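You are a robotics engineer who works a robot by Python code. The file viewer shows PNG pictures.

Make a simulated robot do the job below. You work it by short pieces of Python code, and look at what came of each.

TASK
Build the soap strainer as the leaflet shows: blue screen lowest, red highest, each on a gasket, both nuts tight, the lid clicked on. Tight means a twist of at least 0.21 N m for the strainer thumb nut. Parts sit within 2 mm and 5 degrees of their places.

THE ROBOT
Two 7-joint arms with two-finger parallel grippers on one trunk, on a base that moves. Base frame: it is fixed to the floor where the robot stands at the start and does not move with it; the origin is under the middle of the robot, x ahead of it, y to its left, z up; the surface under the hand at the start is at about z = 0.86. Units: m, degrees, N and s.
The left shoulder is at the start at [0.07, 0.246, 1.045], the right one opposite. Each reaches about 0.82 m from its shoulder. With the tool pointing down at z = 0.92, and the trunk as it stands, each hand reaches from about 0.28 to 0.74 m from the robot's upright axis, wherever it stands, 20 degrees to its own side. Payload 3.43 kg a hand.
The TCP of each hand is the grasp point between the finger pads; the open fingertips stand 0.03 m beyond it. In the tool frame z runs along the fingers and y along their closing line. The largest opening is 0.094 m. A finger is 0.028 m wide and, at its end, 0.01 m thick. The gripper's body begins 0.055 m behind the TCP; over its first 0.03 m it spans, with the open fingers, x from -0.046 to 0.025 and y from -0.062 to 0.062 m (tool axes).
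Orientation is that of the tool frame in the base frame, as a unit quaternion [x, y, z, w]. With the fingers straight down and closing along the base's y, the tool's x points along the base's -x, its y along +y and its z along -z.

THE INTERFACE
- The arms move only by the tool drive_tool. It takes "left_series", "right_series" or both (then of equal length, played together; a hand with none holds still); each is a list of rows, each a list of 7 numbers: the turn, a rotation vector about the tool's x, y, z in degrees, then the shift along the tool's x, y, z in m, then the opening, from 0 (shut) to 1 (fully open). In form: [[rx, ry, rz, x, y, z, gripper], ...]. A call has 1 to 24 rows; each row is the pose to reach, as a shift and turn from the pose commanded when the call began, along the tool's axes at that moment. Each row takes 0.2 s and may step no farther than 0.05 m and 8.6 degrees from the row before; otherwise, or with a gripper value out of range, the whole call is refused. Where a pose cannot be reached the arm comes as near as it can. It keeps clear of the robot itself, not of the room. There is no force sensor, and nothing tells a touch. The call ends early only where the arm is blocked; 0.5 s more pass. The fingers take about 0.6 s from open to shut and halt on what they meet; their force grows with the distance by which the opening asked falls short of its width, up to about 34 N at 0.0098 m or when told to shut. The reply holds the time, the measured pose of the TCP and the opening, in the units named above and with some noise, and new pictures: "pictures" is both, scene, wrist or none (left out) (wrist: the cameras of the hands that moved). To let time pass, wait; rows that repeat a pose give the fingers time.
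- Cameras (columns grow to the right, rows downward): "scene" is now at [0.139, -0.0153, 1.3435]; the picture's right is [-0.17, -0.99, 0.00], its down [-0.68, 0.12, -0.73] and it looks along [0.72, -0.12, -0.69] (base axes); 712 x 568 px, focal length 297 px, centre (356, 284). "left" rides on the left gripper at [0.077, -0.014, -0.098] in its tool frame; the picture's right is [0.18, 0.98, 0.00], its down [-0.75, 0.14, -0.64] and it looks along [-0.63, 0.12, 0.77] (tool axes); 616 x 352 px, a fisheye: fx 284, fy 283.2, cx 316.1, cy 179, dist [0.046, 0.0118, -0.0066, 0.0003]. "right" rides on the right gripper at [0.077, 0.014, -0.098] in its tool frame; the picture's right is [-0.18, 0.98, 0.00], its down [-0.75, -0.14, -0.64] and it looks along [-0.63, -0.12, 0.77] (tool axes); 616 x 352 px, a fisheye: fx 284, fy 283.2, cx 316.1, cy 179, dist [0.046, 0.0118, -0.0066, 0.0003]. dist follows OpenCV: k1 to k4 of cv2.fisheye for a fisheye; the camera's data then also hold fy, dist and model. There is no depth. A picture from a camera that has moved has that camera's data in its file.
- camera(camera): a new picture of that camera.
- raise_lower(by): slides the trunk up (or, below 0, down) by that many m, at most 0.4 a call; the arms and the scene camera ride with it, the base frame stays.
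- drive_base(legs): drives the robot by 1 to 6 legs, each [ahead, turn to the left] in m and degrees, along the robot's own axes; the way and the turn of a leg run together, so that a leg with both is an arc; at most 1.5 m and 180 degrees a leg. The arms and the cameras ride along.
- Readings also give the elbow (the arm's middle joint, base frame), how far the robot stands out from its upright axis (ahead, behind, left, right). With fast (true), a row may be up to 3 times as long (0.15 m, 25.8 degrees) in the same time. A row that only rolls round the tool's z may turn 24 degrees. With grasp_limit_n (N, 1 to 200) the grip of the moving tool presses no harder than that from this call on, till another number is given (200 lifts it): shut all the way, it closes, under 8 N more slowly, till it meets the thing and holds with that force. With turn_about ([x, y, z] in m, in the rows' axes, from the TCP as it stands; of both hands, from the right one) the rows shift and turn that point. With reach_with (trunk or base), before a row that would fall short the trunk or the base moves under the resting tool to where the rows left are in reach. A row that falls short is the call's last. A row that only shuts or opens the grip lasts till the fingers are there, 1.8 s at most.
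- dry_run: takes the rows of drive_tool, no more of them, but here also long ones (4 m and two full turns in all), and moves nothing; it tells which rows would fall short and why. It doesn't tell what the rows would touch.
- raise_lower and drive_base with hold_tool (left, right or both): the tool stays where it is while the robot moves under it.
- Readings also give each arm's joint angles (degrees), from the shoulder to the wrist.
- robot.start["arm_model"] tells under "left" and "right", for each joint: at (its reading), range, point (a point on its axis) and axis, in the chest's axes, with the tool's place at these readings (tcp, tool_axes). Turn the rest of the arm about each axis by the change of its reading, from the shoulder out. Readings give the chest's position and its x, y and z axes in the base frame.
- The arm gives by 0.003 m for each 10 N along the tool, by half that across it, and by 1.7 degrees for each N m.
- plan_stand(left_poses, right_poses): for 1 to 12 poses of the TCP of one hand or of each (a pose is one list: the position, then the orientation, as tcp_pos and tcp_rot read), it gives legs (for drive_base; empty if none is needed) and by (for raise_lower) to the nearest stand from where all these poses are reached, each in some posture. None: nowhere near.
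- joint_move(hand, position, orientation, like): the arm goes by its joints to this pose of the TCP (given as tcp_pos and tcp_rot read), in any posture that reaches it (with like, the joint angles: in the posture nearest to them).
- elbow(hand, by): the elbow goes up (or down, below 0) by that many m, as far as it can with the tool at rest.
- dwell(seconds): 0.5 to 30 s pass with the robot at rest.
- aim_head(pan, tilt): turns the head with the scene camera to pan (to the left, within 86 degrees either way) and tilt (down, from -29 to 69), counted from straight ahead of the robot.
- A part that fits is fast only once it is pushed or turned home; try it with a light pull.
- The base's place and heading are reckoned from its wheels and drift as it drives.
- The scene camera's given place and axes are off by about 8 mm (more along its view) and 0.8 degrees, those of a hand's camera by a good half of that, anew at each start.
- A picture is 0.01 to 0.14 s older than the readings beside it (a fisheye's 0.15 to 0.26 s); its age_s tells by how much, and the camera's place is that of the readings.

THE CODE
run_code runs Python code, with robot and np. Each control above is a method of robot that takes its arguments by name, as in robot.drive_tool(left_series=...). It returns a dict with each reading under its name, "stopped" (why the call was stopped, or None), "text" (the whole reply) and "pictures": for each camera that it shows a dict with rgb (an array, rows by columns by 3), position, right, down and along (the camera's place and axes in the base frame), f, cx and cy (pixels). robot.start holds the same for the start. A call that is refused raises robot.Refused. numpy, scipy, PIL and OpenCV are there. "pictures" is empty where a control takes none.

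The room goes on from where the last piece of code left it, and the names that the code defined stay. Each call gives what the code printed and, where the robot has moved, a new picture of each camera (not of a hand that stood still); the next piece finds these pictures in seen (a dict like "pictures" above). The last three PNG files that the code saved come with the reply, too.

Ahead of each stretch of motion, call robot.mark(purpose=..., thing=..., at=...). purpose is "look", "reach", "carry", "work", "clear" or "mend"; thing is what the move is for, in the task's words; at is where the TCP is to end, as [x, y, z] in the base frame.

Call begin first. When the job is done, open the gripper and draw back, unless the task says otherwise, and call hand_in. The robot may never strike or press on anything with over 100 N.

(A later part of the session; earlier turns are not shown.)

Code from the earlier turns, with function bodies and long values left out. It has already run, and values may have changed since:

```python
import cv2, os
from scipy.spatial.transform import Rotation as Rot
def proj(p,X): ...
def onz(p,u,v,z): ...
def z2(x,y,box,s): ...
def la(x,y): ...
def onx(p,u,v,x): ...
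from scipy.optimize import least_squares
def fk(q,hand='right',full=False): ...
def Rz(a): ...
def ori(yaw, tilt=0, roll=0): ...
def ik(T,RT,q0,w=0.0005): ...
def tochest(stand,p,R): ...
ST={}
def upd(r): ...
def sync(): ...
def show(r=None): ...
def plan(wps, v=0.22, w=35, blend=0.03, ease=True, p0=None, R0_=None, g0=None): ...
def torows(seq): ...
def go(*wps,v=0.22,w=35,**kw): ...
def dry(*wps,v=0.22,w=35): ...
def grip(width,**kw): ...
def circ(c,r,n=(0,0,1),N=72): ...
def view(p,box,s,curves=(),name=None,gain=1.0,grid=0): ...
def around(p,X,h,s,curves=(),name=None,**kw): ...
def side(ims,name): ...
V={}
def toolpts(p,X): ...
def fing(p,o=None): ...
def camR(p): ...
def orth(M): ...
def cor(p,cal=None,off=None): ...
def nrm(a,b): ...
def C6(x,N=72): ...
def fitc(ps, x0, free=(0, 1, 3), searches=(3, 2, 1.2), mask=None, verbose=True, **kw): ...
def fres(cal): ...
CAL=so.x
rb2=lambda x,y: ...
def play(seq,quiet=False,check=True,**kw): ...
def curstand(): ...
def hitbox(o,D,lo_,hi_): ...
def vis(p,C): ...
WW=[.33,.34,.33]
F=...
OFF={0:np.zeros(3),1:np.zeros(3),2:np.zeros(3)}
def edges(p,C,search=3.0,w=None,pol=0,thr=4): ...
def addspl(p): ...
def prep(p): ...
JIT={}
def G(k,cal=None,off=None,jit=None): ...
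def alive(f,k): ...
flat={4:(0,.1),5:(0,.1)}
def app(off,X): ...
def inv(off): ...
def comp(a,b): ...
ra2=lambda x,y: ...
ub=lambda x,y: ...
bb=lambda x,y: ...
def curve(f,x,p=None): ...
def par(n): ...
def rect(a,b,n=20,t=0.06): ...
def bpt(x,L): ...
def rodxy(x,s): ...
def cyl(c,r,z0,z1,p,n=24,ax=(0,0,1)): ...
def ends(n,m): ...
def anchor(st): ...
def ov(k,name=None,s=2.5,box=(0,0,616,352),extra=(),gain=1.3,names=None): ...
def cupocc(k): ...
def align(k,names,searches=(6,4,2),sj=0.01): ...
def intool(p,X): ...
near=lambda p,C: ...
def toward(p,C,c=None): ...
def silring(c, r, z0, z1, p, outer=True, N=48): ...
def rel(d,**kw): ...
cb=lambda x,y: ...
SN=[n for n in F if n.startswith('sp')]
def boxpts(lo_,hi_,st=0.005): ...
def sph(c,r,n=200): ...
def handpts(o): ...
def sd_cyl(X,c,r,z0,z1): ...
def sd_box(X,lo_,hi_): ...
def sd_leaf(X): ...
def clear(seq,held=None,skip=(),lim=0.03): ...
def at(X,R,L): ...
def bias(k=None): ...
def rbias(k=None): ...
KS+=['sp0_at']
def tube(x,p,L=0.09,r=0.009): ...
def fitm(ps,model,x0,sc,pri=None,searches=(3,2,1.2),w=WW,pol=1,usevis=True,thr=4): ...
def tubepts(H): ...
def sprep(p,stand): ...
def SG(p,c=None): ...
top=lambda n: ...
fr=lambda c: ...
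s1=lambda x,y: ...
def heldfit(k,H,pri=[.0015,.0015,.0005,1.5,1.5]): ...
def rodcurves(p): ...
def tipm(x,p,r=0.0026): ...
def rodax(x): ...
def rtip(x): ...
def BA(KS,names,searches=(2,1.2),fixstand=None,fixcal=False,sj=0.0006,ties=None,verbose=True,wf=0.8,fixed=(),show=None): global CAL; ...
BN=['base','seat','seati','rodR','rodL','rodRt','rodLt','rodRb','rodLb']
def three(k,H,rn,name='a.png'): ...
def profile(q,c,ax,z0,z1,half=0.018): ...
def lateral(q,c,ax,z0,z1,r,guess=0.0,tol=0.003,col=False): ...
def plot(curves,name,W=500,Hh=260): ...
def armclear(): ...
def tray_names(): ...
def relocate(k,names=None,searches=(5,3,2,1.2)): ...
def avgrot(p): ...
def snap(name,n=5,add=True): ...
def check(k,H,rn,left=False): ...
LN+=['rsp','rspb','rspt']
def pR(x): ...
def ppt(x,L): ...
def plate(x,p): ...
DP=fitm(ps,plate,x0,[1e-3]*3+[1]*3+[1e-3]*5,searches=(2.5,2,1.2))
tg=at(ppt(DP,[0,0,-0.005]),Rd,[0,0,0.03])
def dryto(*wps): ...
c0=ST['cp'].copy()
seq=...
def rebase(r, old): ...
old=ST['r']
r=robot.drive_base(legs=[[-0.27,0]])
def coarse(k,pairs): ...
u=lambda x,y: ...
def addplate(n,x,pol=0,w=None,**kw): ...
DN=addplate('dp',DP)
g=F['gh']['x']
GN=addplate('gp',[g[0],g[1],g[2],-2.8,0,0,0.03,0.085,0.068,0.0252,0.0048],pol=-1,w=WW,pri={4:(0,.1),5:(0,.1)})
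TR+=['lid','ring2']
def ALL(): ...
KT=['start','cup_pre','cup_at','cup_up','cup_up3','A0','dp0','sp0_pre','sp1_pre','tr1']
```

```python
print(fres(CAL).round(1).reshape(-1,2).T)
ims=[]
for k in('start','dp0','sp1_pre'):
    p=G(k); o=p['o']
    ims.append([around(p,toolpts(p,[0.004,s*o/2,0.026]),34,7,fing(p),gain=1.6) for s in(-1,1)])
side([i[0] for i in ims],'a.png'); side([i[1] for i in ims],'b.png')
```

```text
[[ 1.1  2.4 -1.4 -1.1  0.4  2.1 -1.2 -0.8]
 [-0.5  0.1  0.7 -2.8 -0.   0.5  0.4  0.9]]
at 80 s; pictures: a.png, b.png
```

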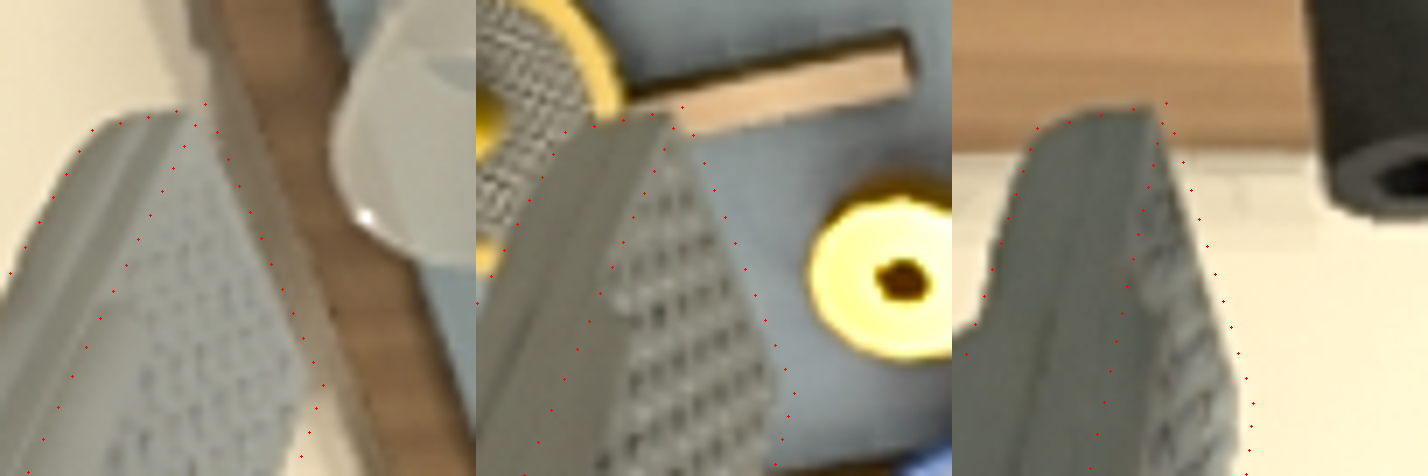

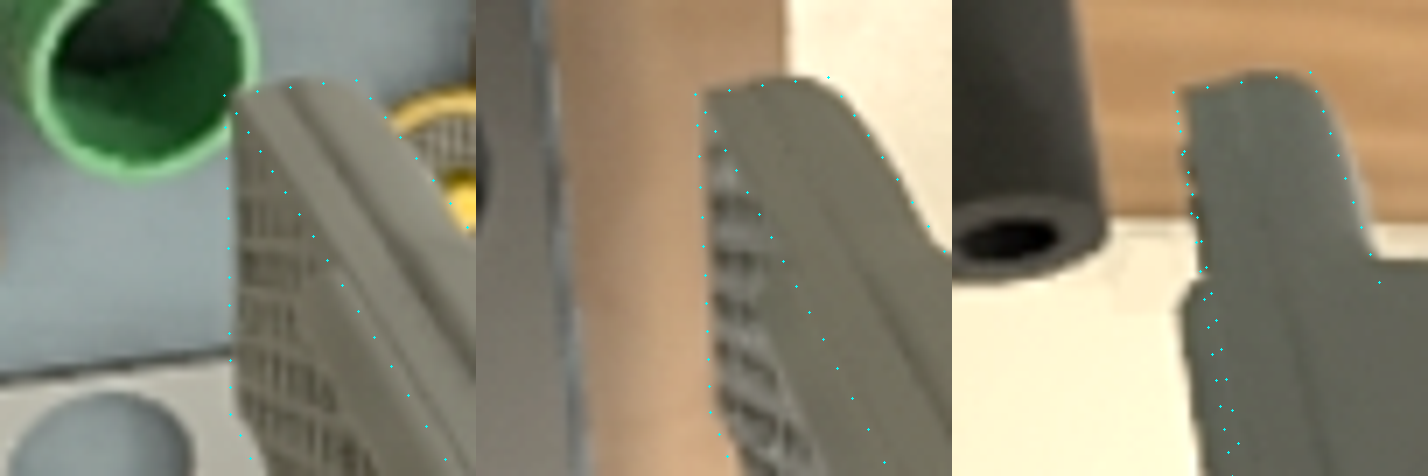

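```python
DP=F['dp']['x']; Rd=pR(DP)@ori(90); tg=at(ppt(DP,[0,0,-0.0055]),Rd,[0,0,0.03]); b=bias()*[1,1,0.3]
nz=-Rd[:,2]
seq=plan([(tg+nz*0.06-b,Rd,0.074),(tg+nz*0.015-b,None,None,0.08)],v=0.15); clear(seq); play(seq)
p=snap('dp1'); V['dp1']['lspon']=True
BA(KT+['dp1'],TR+DN+GN+SN,searches=(3,2,1.2),fixcal=True,verbose=2,show=['dp'],fixed=[n for n in TR+SN+['gp']])
p=G('dp1'); DP=F['dp']['x']; print('plate in tool',intool(p,DP[:3]),Rot.from_matrix(p['tR'].T@pR(DP)@ori(90)).as_rotvec(degrees=True))
ov('dp1','a.png',2.5,extra=fing(p));
```

```text
rows 8 clearances mm [(16, 'mat', 'fingers', 7)]
t 82.0 stopped None tcp [ 0.4886 -0.1533  0.9252] err mm [-0.3 -0.4  2.4] deg [ 0.19  0.1  -0.09] open 0.075 q [144.4, 3.8, -28.4, 134.3, 82.7, -11.1, -144.4] elbow [0.3324, -0.1134, 1.4236] chest z 1.2049
dp1 tcp [ 0.4876 -0.1531  0.9248] vs cmd mm [-1.3 -0.2  2. ] [ 0.28  0.2  -0.08]
CAL [-0.0002 -0.0006 -0.0034 -0.1672 -0.5726  0.1059] sd [0.     0.     0.     0.0002 0.0002 0.0002] med 0.104
{0: array([ 0.006, -0.016, -1.806]), 1: array([ 0.0066, -0.0158, -1.8977]), 2: array([ 0.008 ,  0.0037, -0.2095])}
  tr1 jit mm [-0.  -0.3 -0. ] [-0.02  0.   -0.  ] true-cmd [0.3 0.4 0.8] n 31
  dp1 jit mm [1.  1.1 0.8] [-0.    0.01  0.06] true-cmd [-0.3  1.   2.7] n 299
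  dp [  0.497   -0.1542   0.8882  -3.1489 -11.8248   1.0514   0.03     0.0836   0.067    0.0209   0.0047] sd mm [0.1 0.4 0.6] [('start', 'dpL', 0.47), ('cup_up3', 'dpB', 0.45), ('A0', 'dpB', 0.48)]
plate in tool [ 0.0019 -0.0012  0.0383] [ 0.9067  0.5855 -0.0842]
at 82 s; pictures: scene, right, a.png
```

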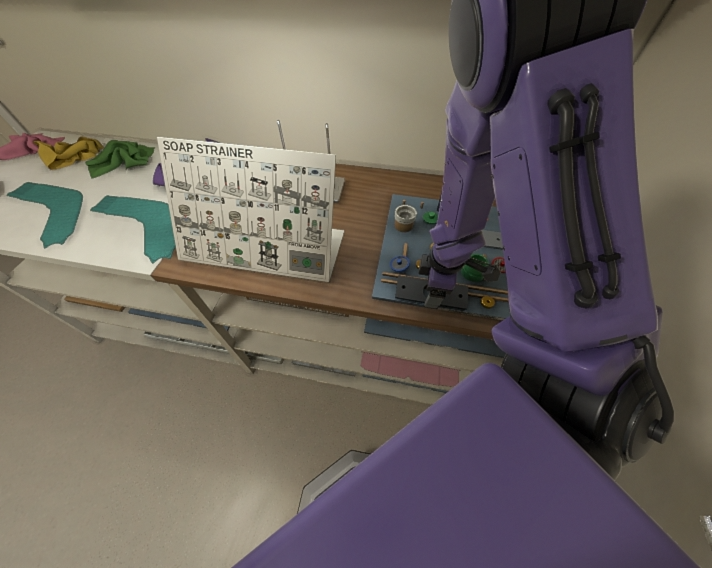

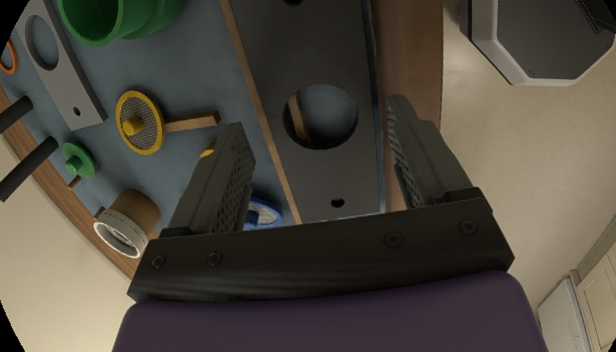

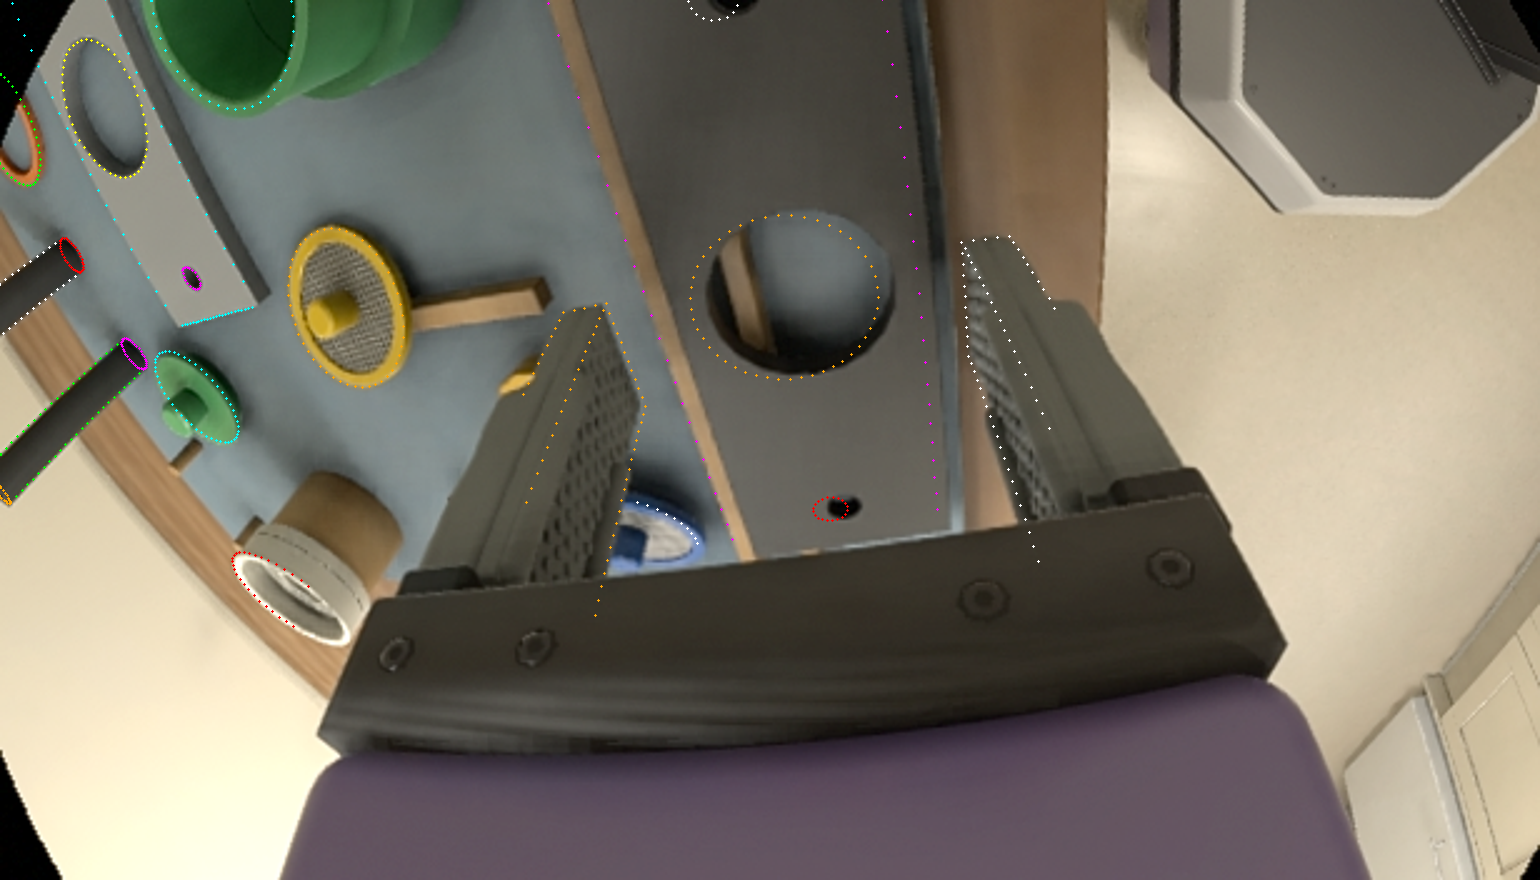

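```python
def coarsej(k,pairs,sj=0.003):
    f=lambda j:np.r_[np.concatenate([proj(G(k,jit=j),X)-np.array(uv) for X,uv in pairs]),j/([sj]*3+[.15]*3)]
    s=least_squares(f,np.zeros(6),x_scale=[1e-3]*3+[.1]*3); JIT[k]=s.x; print('jit',s.x,s.fun[:-6].round(1))
F['dp']['x']=np.array([0.4971,-0.1524,0.8847,-3.1707,-11.1264,0.6527,0.0297,0.0845,0.0678,0.0212,0.0048]); DP=F['dp']['x']
coarsej('dp1',[(ppt(DP,[0,.068,0]),u(843,506)),(ppt(DP,[0,0,0]),u(801,303)),(F['yel']['x'][:3],u(350,310)),(ppt(F['gp']['x'],[0,.068,0]),u(192,279)),(F['fun']['x'][:3],u(291,598))])
BA(KS,ALL(),searches=(2,1.5,1.2),verbose=3,show=['dp','gp','blue','fun'])
p=G('dp1'); DP=F['dp']['x']; print('plate in tool',intool(p,DP[:3]),Rot.from_matrix(p['tR'].T@pR(DP)@ori(90)).as_rotvec(degrees=True))
ov('dp1','a.png',3.5,(0,0,420,270),extra=fing(p));
```

```text
jit [0.0035 0.0008 0.0009 0.0422 0.0298 0.0695] [-0.2  0.9 -0.4 -0.6 -0.9 -0.3  1.3 -0.6  0.8  1.1]
CAL [-0.0003 -0.0006 -0.0033 -0.1892 -0.5593  0.0901] sd [0.0002 0.0002 0.0003 0.0347 0.0372 0.0448] med 0.109
{0: array([ 0.0038, -0.0168, -1.7109]), 1: array([ 0.0041, -0.0168, -1.7806]), 2: array([ 0.0049,  0.0021, -0.1016])}
  tr1 jit mm [0.6 0.1 0.2] [ 0.   -0.04  0.02] true-cmd [0.9 0.9 1. ] n 31
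  dp0 jit mm [-1.7 -1.   2.2] [ 0.02 -0.13  0.07] true-cmd [-1.  -0.1  2.3] n 709
  dp1 jit mm [ 1.7  1.  -0.1] [ 0.    0.07 -0.02] true-cmd [0.4 0.8 1.8] n 402
  dp [  0.4951  -0.1531   0.8836  -3.0424 -11.2338   0.6744   0.0298   0.0848   0.0681   0.0213   0.0048] sd mm [0.5 0.6 0.7] []
  gp [ 0.7045 -0.2696  0.8783 -3.2155 -0.0092 -0.0161  0.0298  0.0849  0.0679  0.0251  0.0047] sd mm [0.6 0.6 0.4] []
  blue [ 0.5755 -0.0718  0.8803  0.0257  0.7282 13.2124] sd mm [0.6 1.  1.1] []
  fun [ 0.7262 -0.0755  0.9225  0.0297 -0.0381 -0.0109] sd mm [0.6 0.6 0.4] []
plate in tool [0.0008 0.002  0.0414] [ 0.3476  0.2294 -0.2712]
at 82 s; pictures: a.png
```

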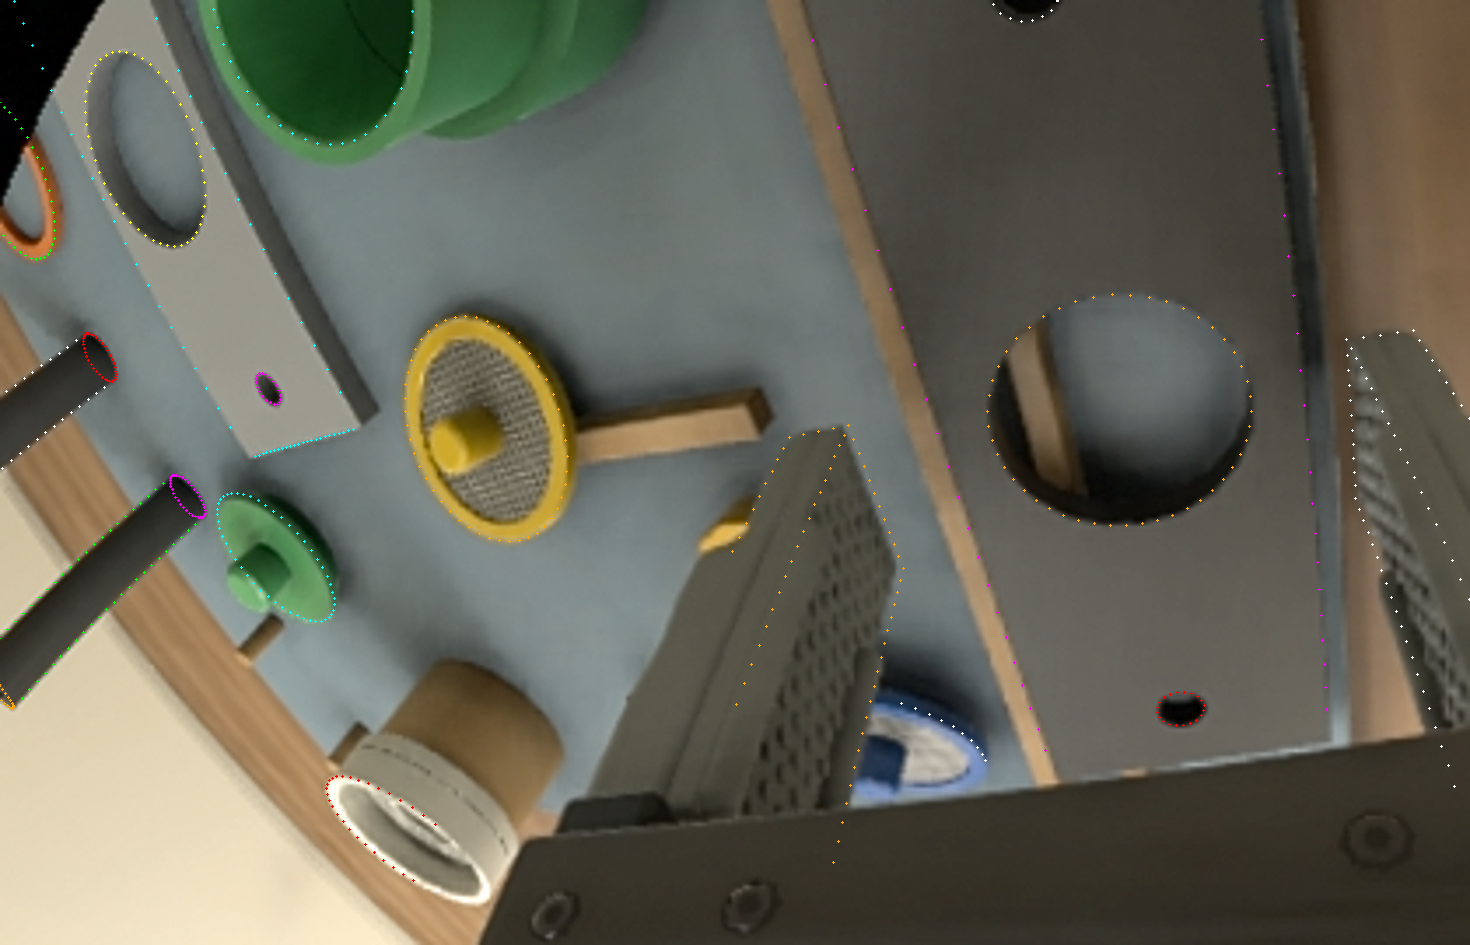

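```python
L=intool(p,DP[:3]); d=p['tR']@(L-[0.001,0,0.025]); Rn=ST['cR']@Rot.from_rotvec([0.3,0,-0.25],degrees=True).as_matrix()
seq=plan([(ST['cp']+d,Rn,0.071)],v=0.04); clear(seq); play(seq)
p=snap('dp2'); V['dp2']['lspon']=True; JIT['dp2']=JIT['dp1']*0.6
align('dp2',tray_names()+DN+GN,searches=(4,3,2,1.2),sj=0.003); p=G('dp2'); print('plate in tool',intool(p,DP[:3]),'front tip z',toolpts(p,[0,0.03,0.03])[2])
```

```text
rows 4 clearances mm [(0, 'mat', 'fingers', 3), (24, 'nut1', 'fingers', 3)]
t 84.0 stopped None tcp [ 0.4881 -0.1531  0.9074] err mm [-1.9 -0.4  1.1] deg [ 0.2  -0.09  0.15] open 0.075 q [148.5, 21.3, -24.0, 133.1, 75.2, 7.9, -155.9] elbow [0.3715, -0.1924, 1.4176] chest z 1.2047
dp2 tcp [ 0.4877 -0.1529  0.9073] vs cmd mm [-2.3 -0.2  0.9] [0.24 0.03 0.2 ]
align dp2 [2.9 1.3 0. ] [('hop', 13, 0.2), ('yel', 45, 0.1), ('fun', 30, 0.11), ('lid', 43, 0.3), ('sp2', 26, 0.1), ('sp2b', 18, 0.1), ('dp', 37, 0.2), ('dpB', 47, 0.19), ('gp', 39, 0.1), ('gpB', 14, 0.15), ('gpL', 21, 0.1)]
plate in tool [0.0013 0.0002 0.0241] front tip z 0.8719065182003526
at 84 s; pictures: scene, right
```

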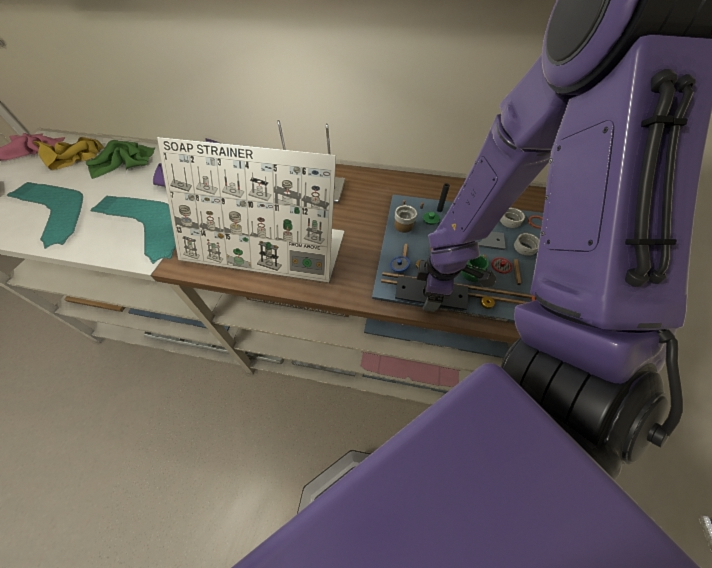

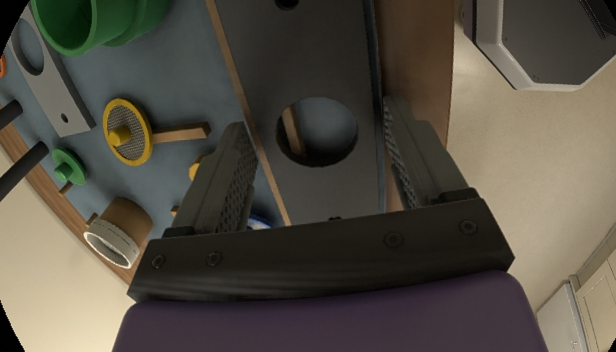

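```python
pc=ST['cp']-ST['cR'][:,2]*0.0006
play([(pc,ST['cR'],0.072/0.094),(pc,ST['cR'],0.0)],grasp_limit_n=30)
for n in DN: F[n]['t1']='dp2'
p=snap('dp3'); V['dp3']['lspon']=True; JIT['dp3']=JIT['dp2'].copy()
align('dp3',tray_names()+GN,searches=(3,2,1.2),sj=0.003); p=G('dp3')
def platefit(k,x0,pri=[.003]*3+[2]*3+[1e-5]*5,model=plate,**kw):
    p=G(k); x=fitm(p,model,x0,[1e-3]*3+[1]*3+[1e-3]*5,pri=pri,**kw)
    Hp={'c':intool(p,x[:3]),'R':p['tR'].T@pR(x),'dim':x[6:]}
    print('plate in tool',Hp['c'],Rot.from_matrix(Hp['R']@ori(90)).as_rotvec(degrees=True)); return Hp,x
HP,x=platefit('dp3',DP)
view(p,(190,0,440,235),4.5,[c for c,*_ in plate(x,0)],'a.png',gain=2)
c0=ST['cp'].copy(); Rl=ori(90)@Rot.from_rotvec([0,0,0]).as_matrix()
dry((c0+[0.002,0,0.04],None,None,0.08),([0.53,-0.19,1.0],ori(87)),([0.56,-0.22,1.10],ori(87)))
```

```text
t 84.7 stopped None tcp [ 0.4896 -0.1535  0.9089] err mm [-0.3 -0.8  2. ] deg [0.2  0.07 0.15] open 0.059 q [148.4, 20.3, -24.1, 133.2, 76.7, 7.0, -156.2] elbow [0.3682, -0.1857, 1.4194] chest z 1.2047
dp3 tcp [ 0.4889 -0.1526  0.9087] vs cmd mm [-0.9  0.1  1.8] [0.17 0.01 0.09]
align dp3 [-1.   1.3  0.1] [('hop', 18, 0.15), ('yel', 40, 0.57), ('fun', 30, 0.11), ('lid', 44, 0.21), ('sp2', 26, 0.11), ('sp2b', 18, 0.0), ('gp', 39, 0.14), ('gpB', 14, 0.15), ('gpL', 21, 0.12)]
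fit [  0.4932  -0.1534   0.885   -3.2428 -11.6515   2.1118   0.0298   0.0848   0.0681   0.0213   0.0048] sd [0.0001 0.0002 0.0003 0.1124 0.6713 0.3197 0.     0.     0.     0.     0.    ] n 81 med 0.38 inl 0.59
plate in tool [ 0.0019 -0.0005  0.0244] [0.4018 1.5775 0.4652]
rows 9
every row is in reach
at 85 s; pictures: scene, right, a.png
```

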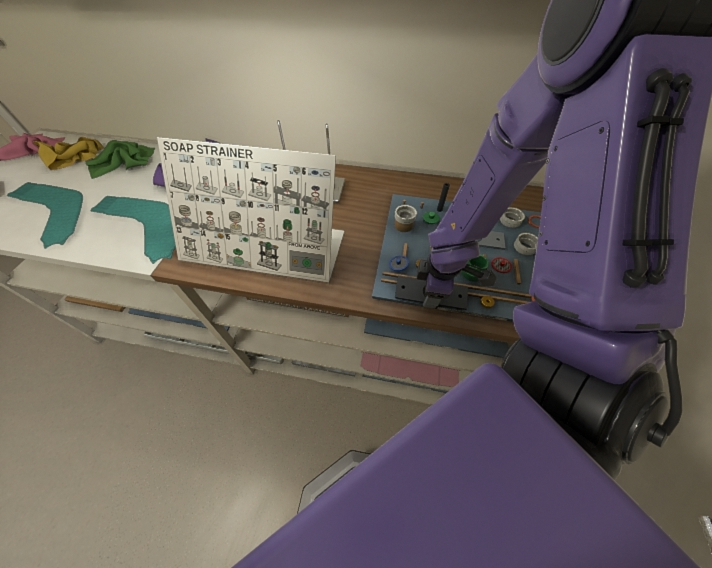

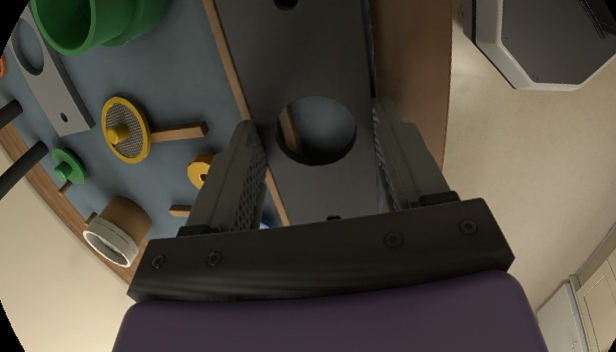

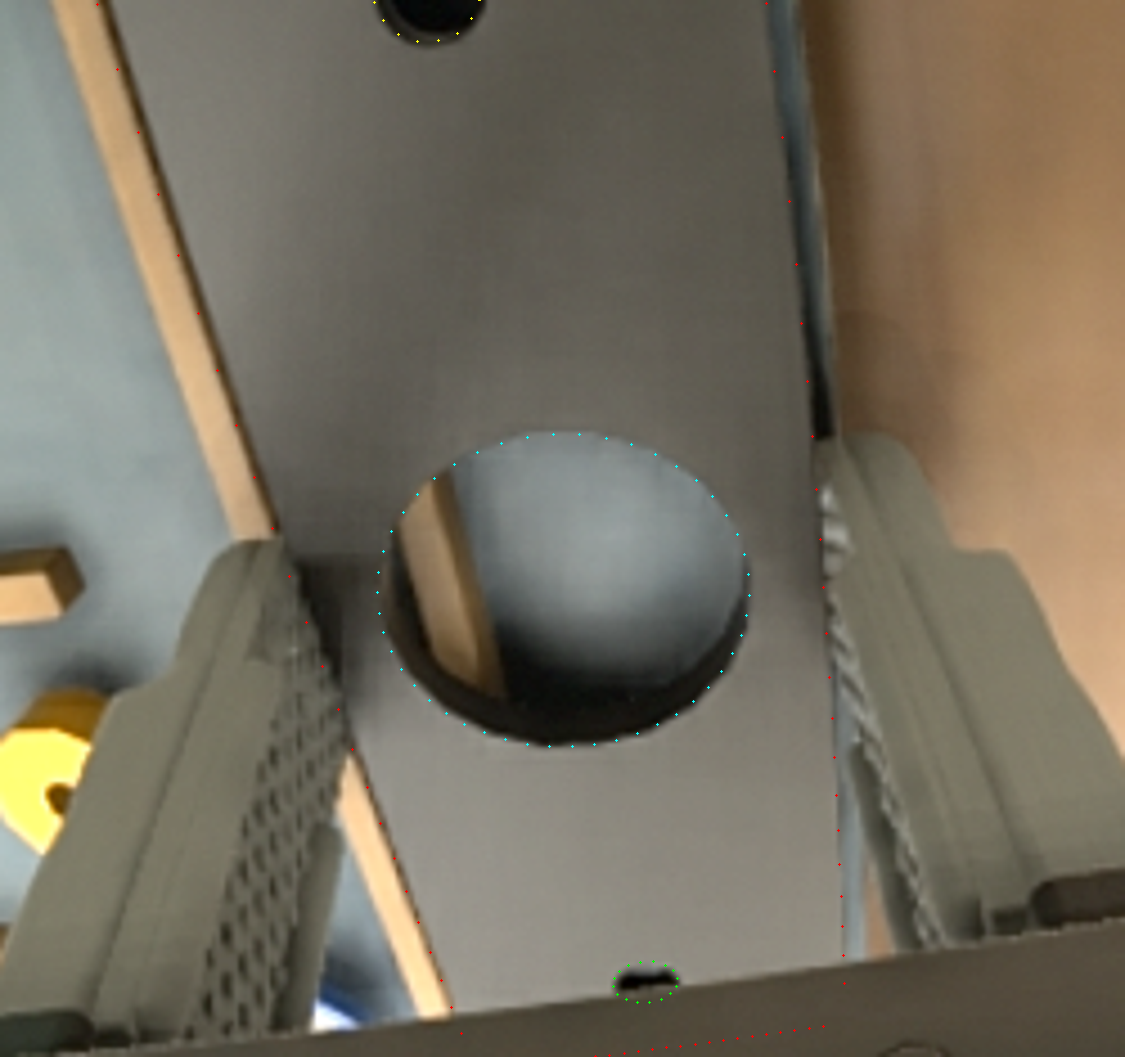

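```python
robot.mark(purpose='carry',thing='dark plate',at=[0.867,0.232,0.992])
go((c0+[0.002,0,0.035],None,None,0.07),([0.53,-0.19,1.01],ori(87)),([0.56,-0.22,1.12],ori(88)),v=0.18)
p=snap('dp4',add=False)
def platex(p,Hp):
    R=p['tR']@Hp['R']; n=R[:,2]; tx=np.degrees(np.arctan2(n[0],n[2])); ty=np.degrees(np.arcsin(n[1]))
    M=pR([0,0,0,0,tx,ty]).T@R; return np.r_[toolpts(p,Hp['c']),np.degrees(np.arctan2(M[1,0],M[0,0])),tx,ty,Hp['dim']]
HP,x=platefit('dp4',platex(p,HP))
view(p,(190,0,440,235),4.5,[c for c,*_ in plate(x,0)],'a.png',gain=1.6);
```

```text
t 87.5 stopped None tcp [ 0.5596 -0.2221  1.1221] err mm [-0.4 -2.1  2.1] deg [ 0.08  0.08 -0.27] open 0.0591 q [149.2, -8.5, -58.2, 111.9, 55.1, -73.2, -95.4] elbow [0.2791, -0.0909, 1.4453] chest z 1.2044
dp4 tcp [ 0.5592 -0.2217  1.122 ] vs cmd mm [-0.8 -1.7  2. ] [ 0.18  0.11 -0.29]
fit [ 0.5593 -0.2231  1.0969 -2.7236  0.4428  0.2752  0.0298  0.0848  0.0681  0.0213  0.0048] sd [0.0001 0.0002 0.0002 0.1086 0.5858 0.2862 0.     0.     0.     0.     0.    ] n 72 med 0.13 inl 0.94
plate in tool [ 0.0014 -0.0002  0.025 ] [-0.3249  0.433   0.4395]
at 87 s; pictures: scene, right, a.png
```

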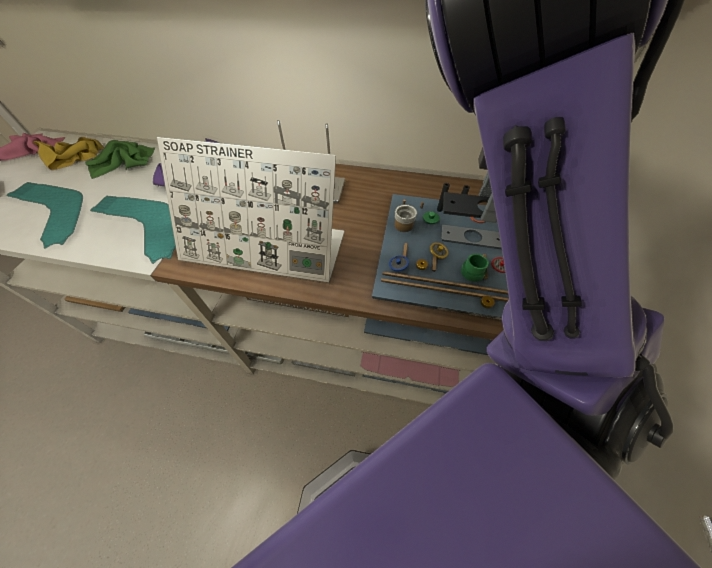

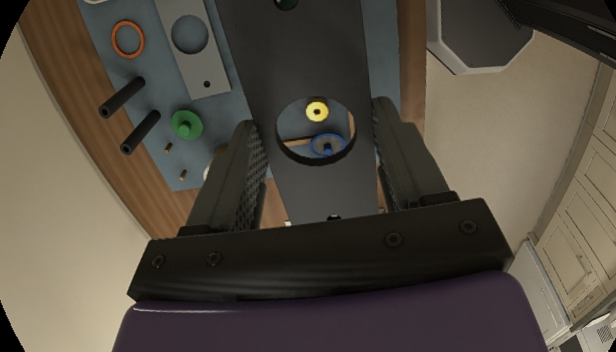

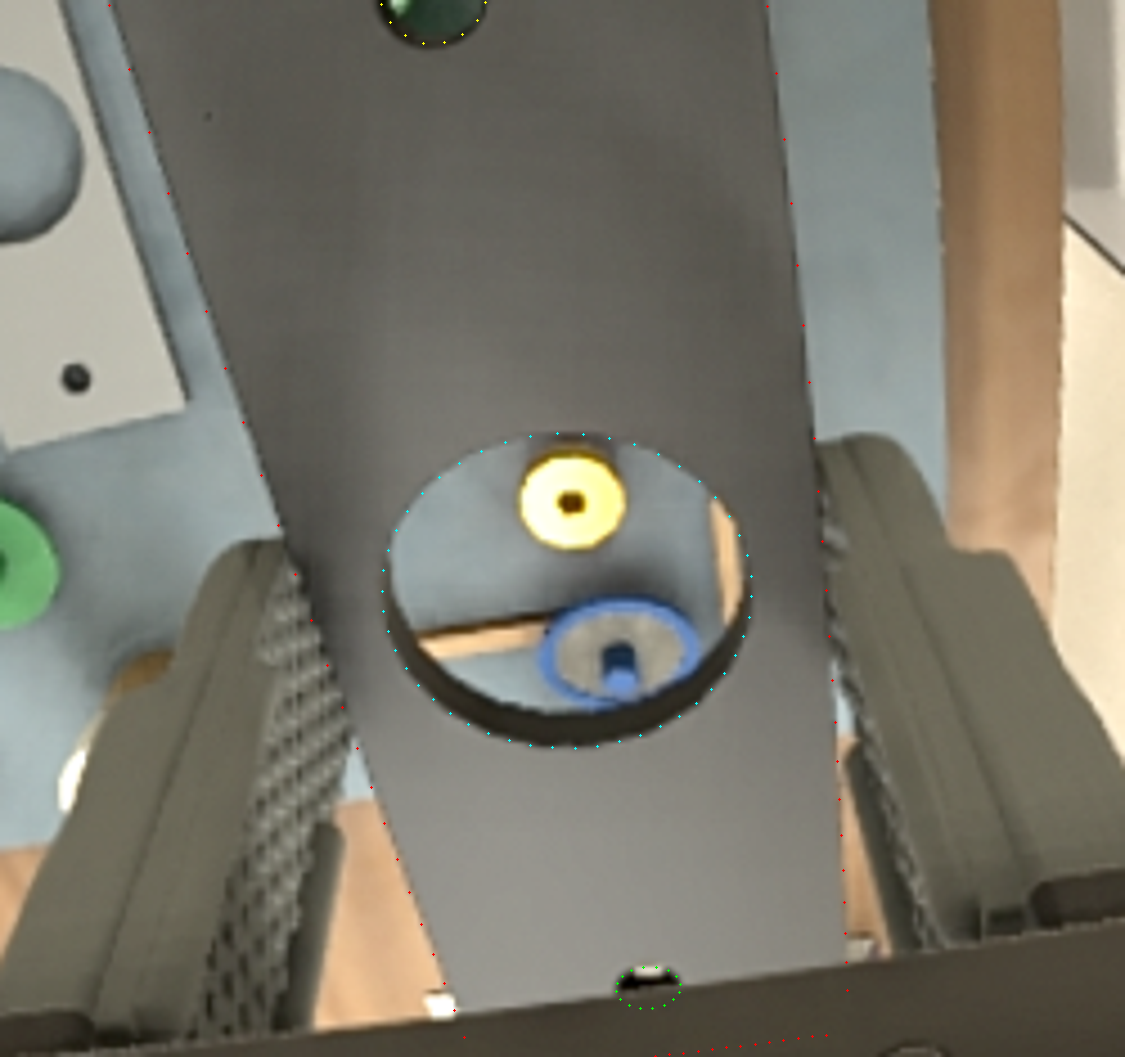

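```python
old=ST['r']; r=robot.drive_base(legs=[[0.268,0]]); print(r['text']); rebase(r,old)
p=snap('dp5'); V['dp5']['lspon']=True
def hull_occ(p,pts,dil=2):
    m=np.zeros((352,616),np.uint8); cv2.fillConvexPoly(m,cv2.convexHull(proj(p,pts).round().astype(np.int32)),1)
    return cv2.dilate(m,np.ones((2*dil+1,2*dil+1),np.uint8))>0
def plate_occ(k,Hp):
    p=G(k); x=platex(p,Hp); o=hull_occ(p,ppt(x,np.r_[np.c_[rect(x[6],x[7],24,0),np.zeros(96)],np.c_[rect(x[6],x[7],24,0),np.full(96,-0.007)]]))
    h=hull_occ(p,ppt(x,circ([0,0,0],x[9]-0.002)),0)&hull_occ(p,ppt(x,circ([0,0,-0.007],x[9]-0.002)),0); V[k]['occ']=o&~h
plate_occ('dp5',HP)
ov('dp5','a.png',2.5);
```

```text
t: 90.1
left_tcp_pos: [0.451, 0.5932, 1.3588]
left_tcp_rot: [-0.363, 0.932, -0.001, 0.001]
left_opening: 0.0941
left_joint angles: [148.7, -2.1, 15.6, 44.8, 41.7, -131.5, 60.8]
left_elbow: [0.1771, 0.4328, 1.4365]
right_tcp_pos: [0.7577, -0.0391, 1.122]
right_tcp_rot: [-0.693, 0.721, 0.001, 0.0]
right_opening: 0.0591
right_joint angles: [149.2, -8.6, -58.1, 112.0, 55.1, -73.1, -95.4]
right_elbow: [0.4783, 0.091, 1.4451]
trunk travel left (down, up): [-0.785, 0.055]
robot x, y, heading: [0.1512, 0.1037, 42.7]
stands out: [0.612, 0.272, 0.309, 0.579]
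chest position: [0.1526, 0.0997, 1.2056]
chest axes: [[0.7347, 0.6784, 0.0006], [-0.6784, 0.7347, 0.0002], [-0.0004, -0.0006, 1.0]]
head pan, tilt: [-35.0, 55.1]
dp5 tcp [ 0.7573 -0.0396  1.121 ] vs cmd mm [-0.8 -2.6  1.1] [ 0.12  0.01 -0.27]
at 90 s; pictures: scene, right, left, a.png
```

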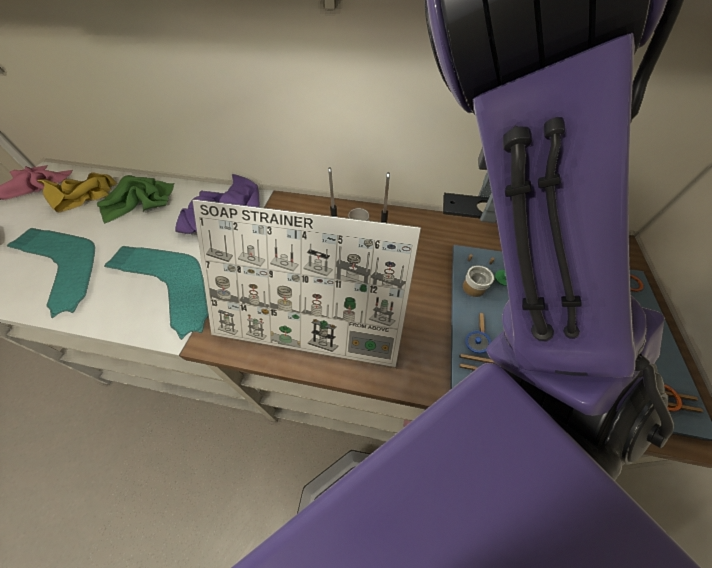

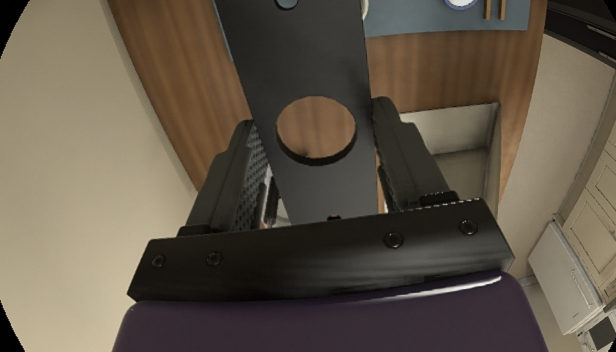

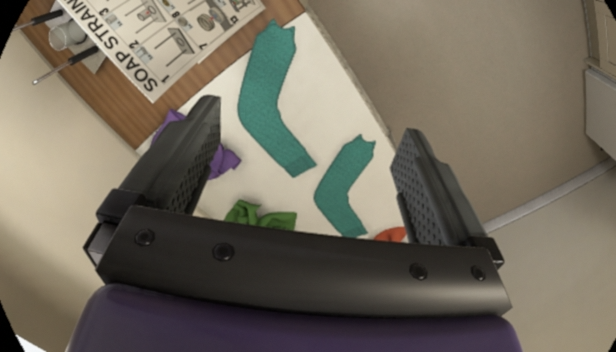

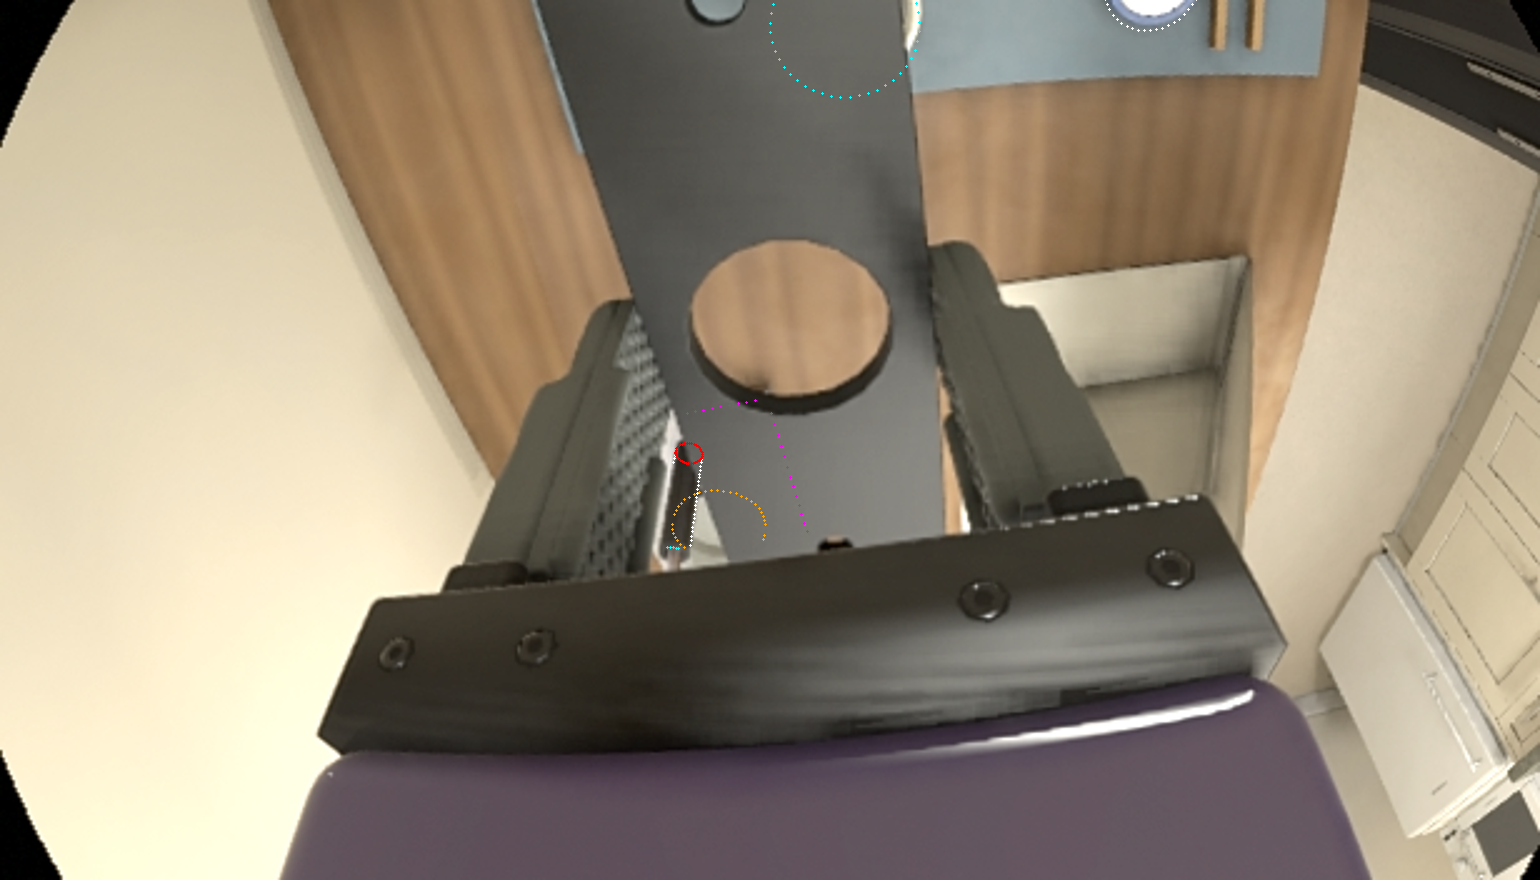

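```python
def platepts(Hp): 
    d=Hp['dim']; return np.r_[np.c_[rect(d[0],d[1],24,0),np.zeros(96)],np.c_[rect(d[0],d[1],24,0),np.full(96,-0.007)]]@Hp['R'].T+Hp['c']
tR_,tL_=rtip(F['rodR']['x']),rtip(F['rodL']['x']); mid=(tR_+tL_)/2; yawr=np.degrees(np.arctan2(-(tL_-tR_)[0],(tL_-tR_)[1])); print(mid,yawr,F['base']['x'][3])
Rp=Rz(-0.4)@HP['R'].T
b=np.array([-0.0005,-0.001,0.0005])
w1=at([0.785,0.20,mid[2]+0.007+0.013],Rp,HP['c'])-b
seq=plan([(w1+[-0.005,-0.08,0],Rp),(w1,None,None,0.14)],v=0.2); clear(seq,held=platepts(HP)); play(seq)
p=snap('dp6'); V['dp6']['lspon']=True; plate_occ('dp6',HP)
F['rodR'].pop('t1'); F['rodR']['mask']=lambda p,C:ends(40,2)&((C[:,2]>0.975)|(not p.get('rspon',False))); F['rodL'].pop('t1')
for k in KS[KS.index('sp1_h5'):]: V[k]['rspon']=True
F['rodR']['no']=['sp1_h5']
ov('dp6','a.png',5,(60,0,360,230),extra=[circ(tR_,0.0027,N=12),circ(tL_,0.0027,N=12)]);
```

```text
[0.8722 0.2344 1.0771] -0.6235736902221996 -0.4823087453552997
rows 9 clearances mm []
t 92.4 stopped None tcp [0.7861 0.1984 1.123 ] err mm [ 0.9 -3.8  1.4] deg [ 0.14  0.25 -0.36] open 0.0591 q [145.2, -11.7, -29.7, 89.6, 50.4, -77.6, -57.3] elbow [0.4802, 0.1207, 1.427] chest z 1.2051
dp6 tcp [0.7857 0.1992 1.123 ] vs cmd mm [ 0.6 -3.   1.4] [ 0.23  0.31 -0.29]
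at 92 s; pictures: scene, right, a.png
```

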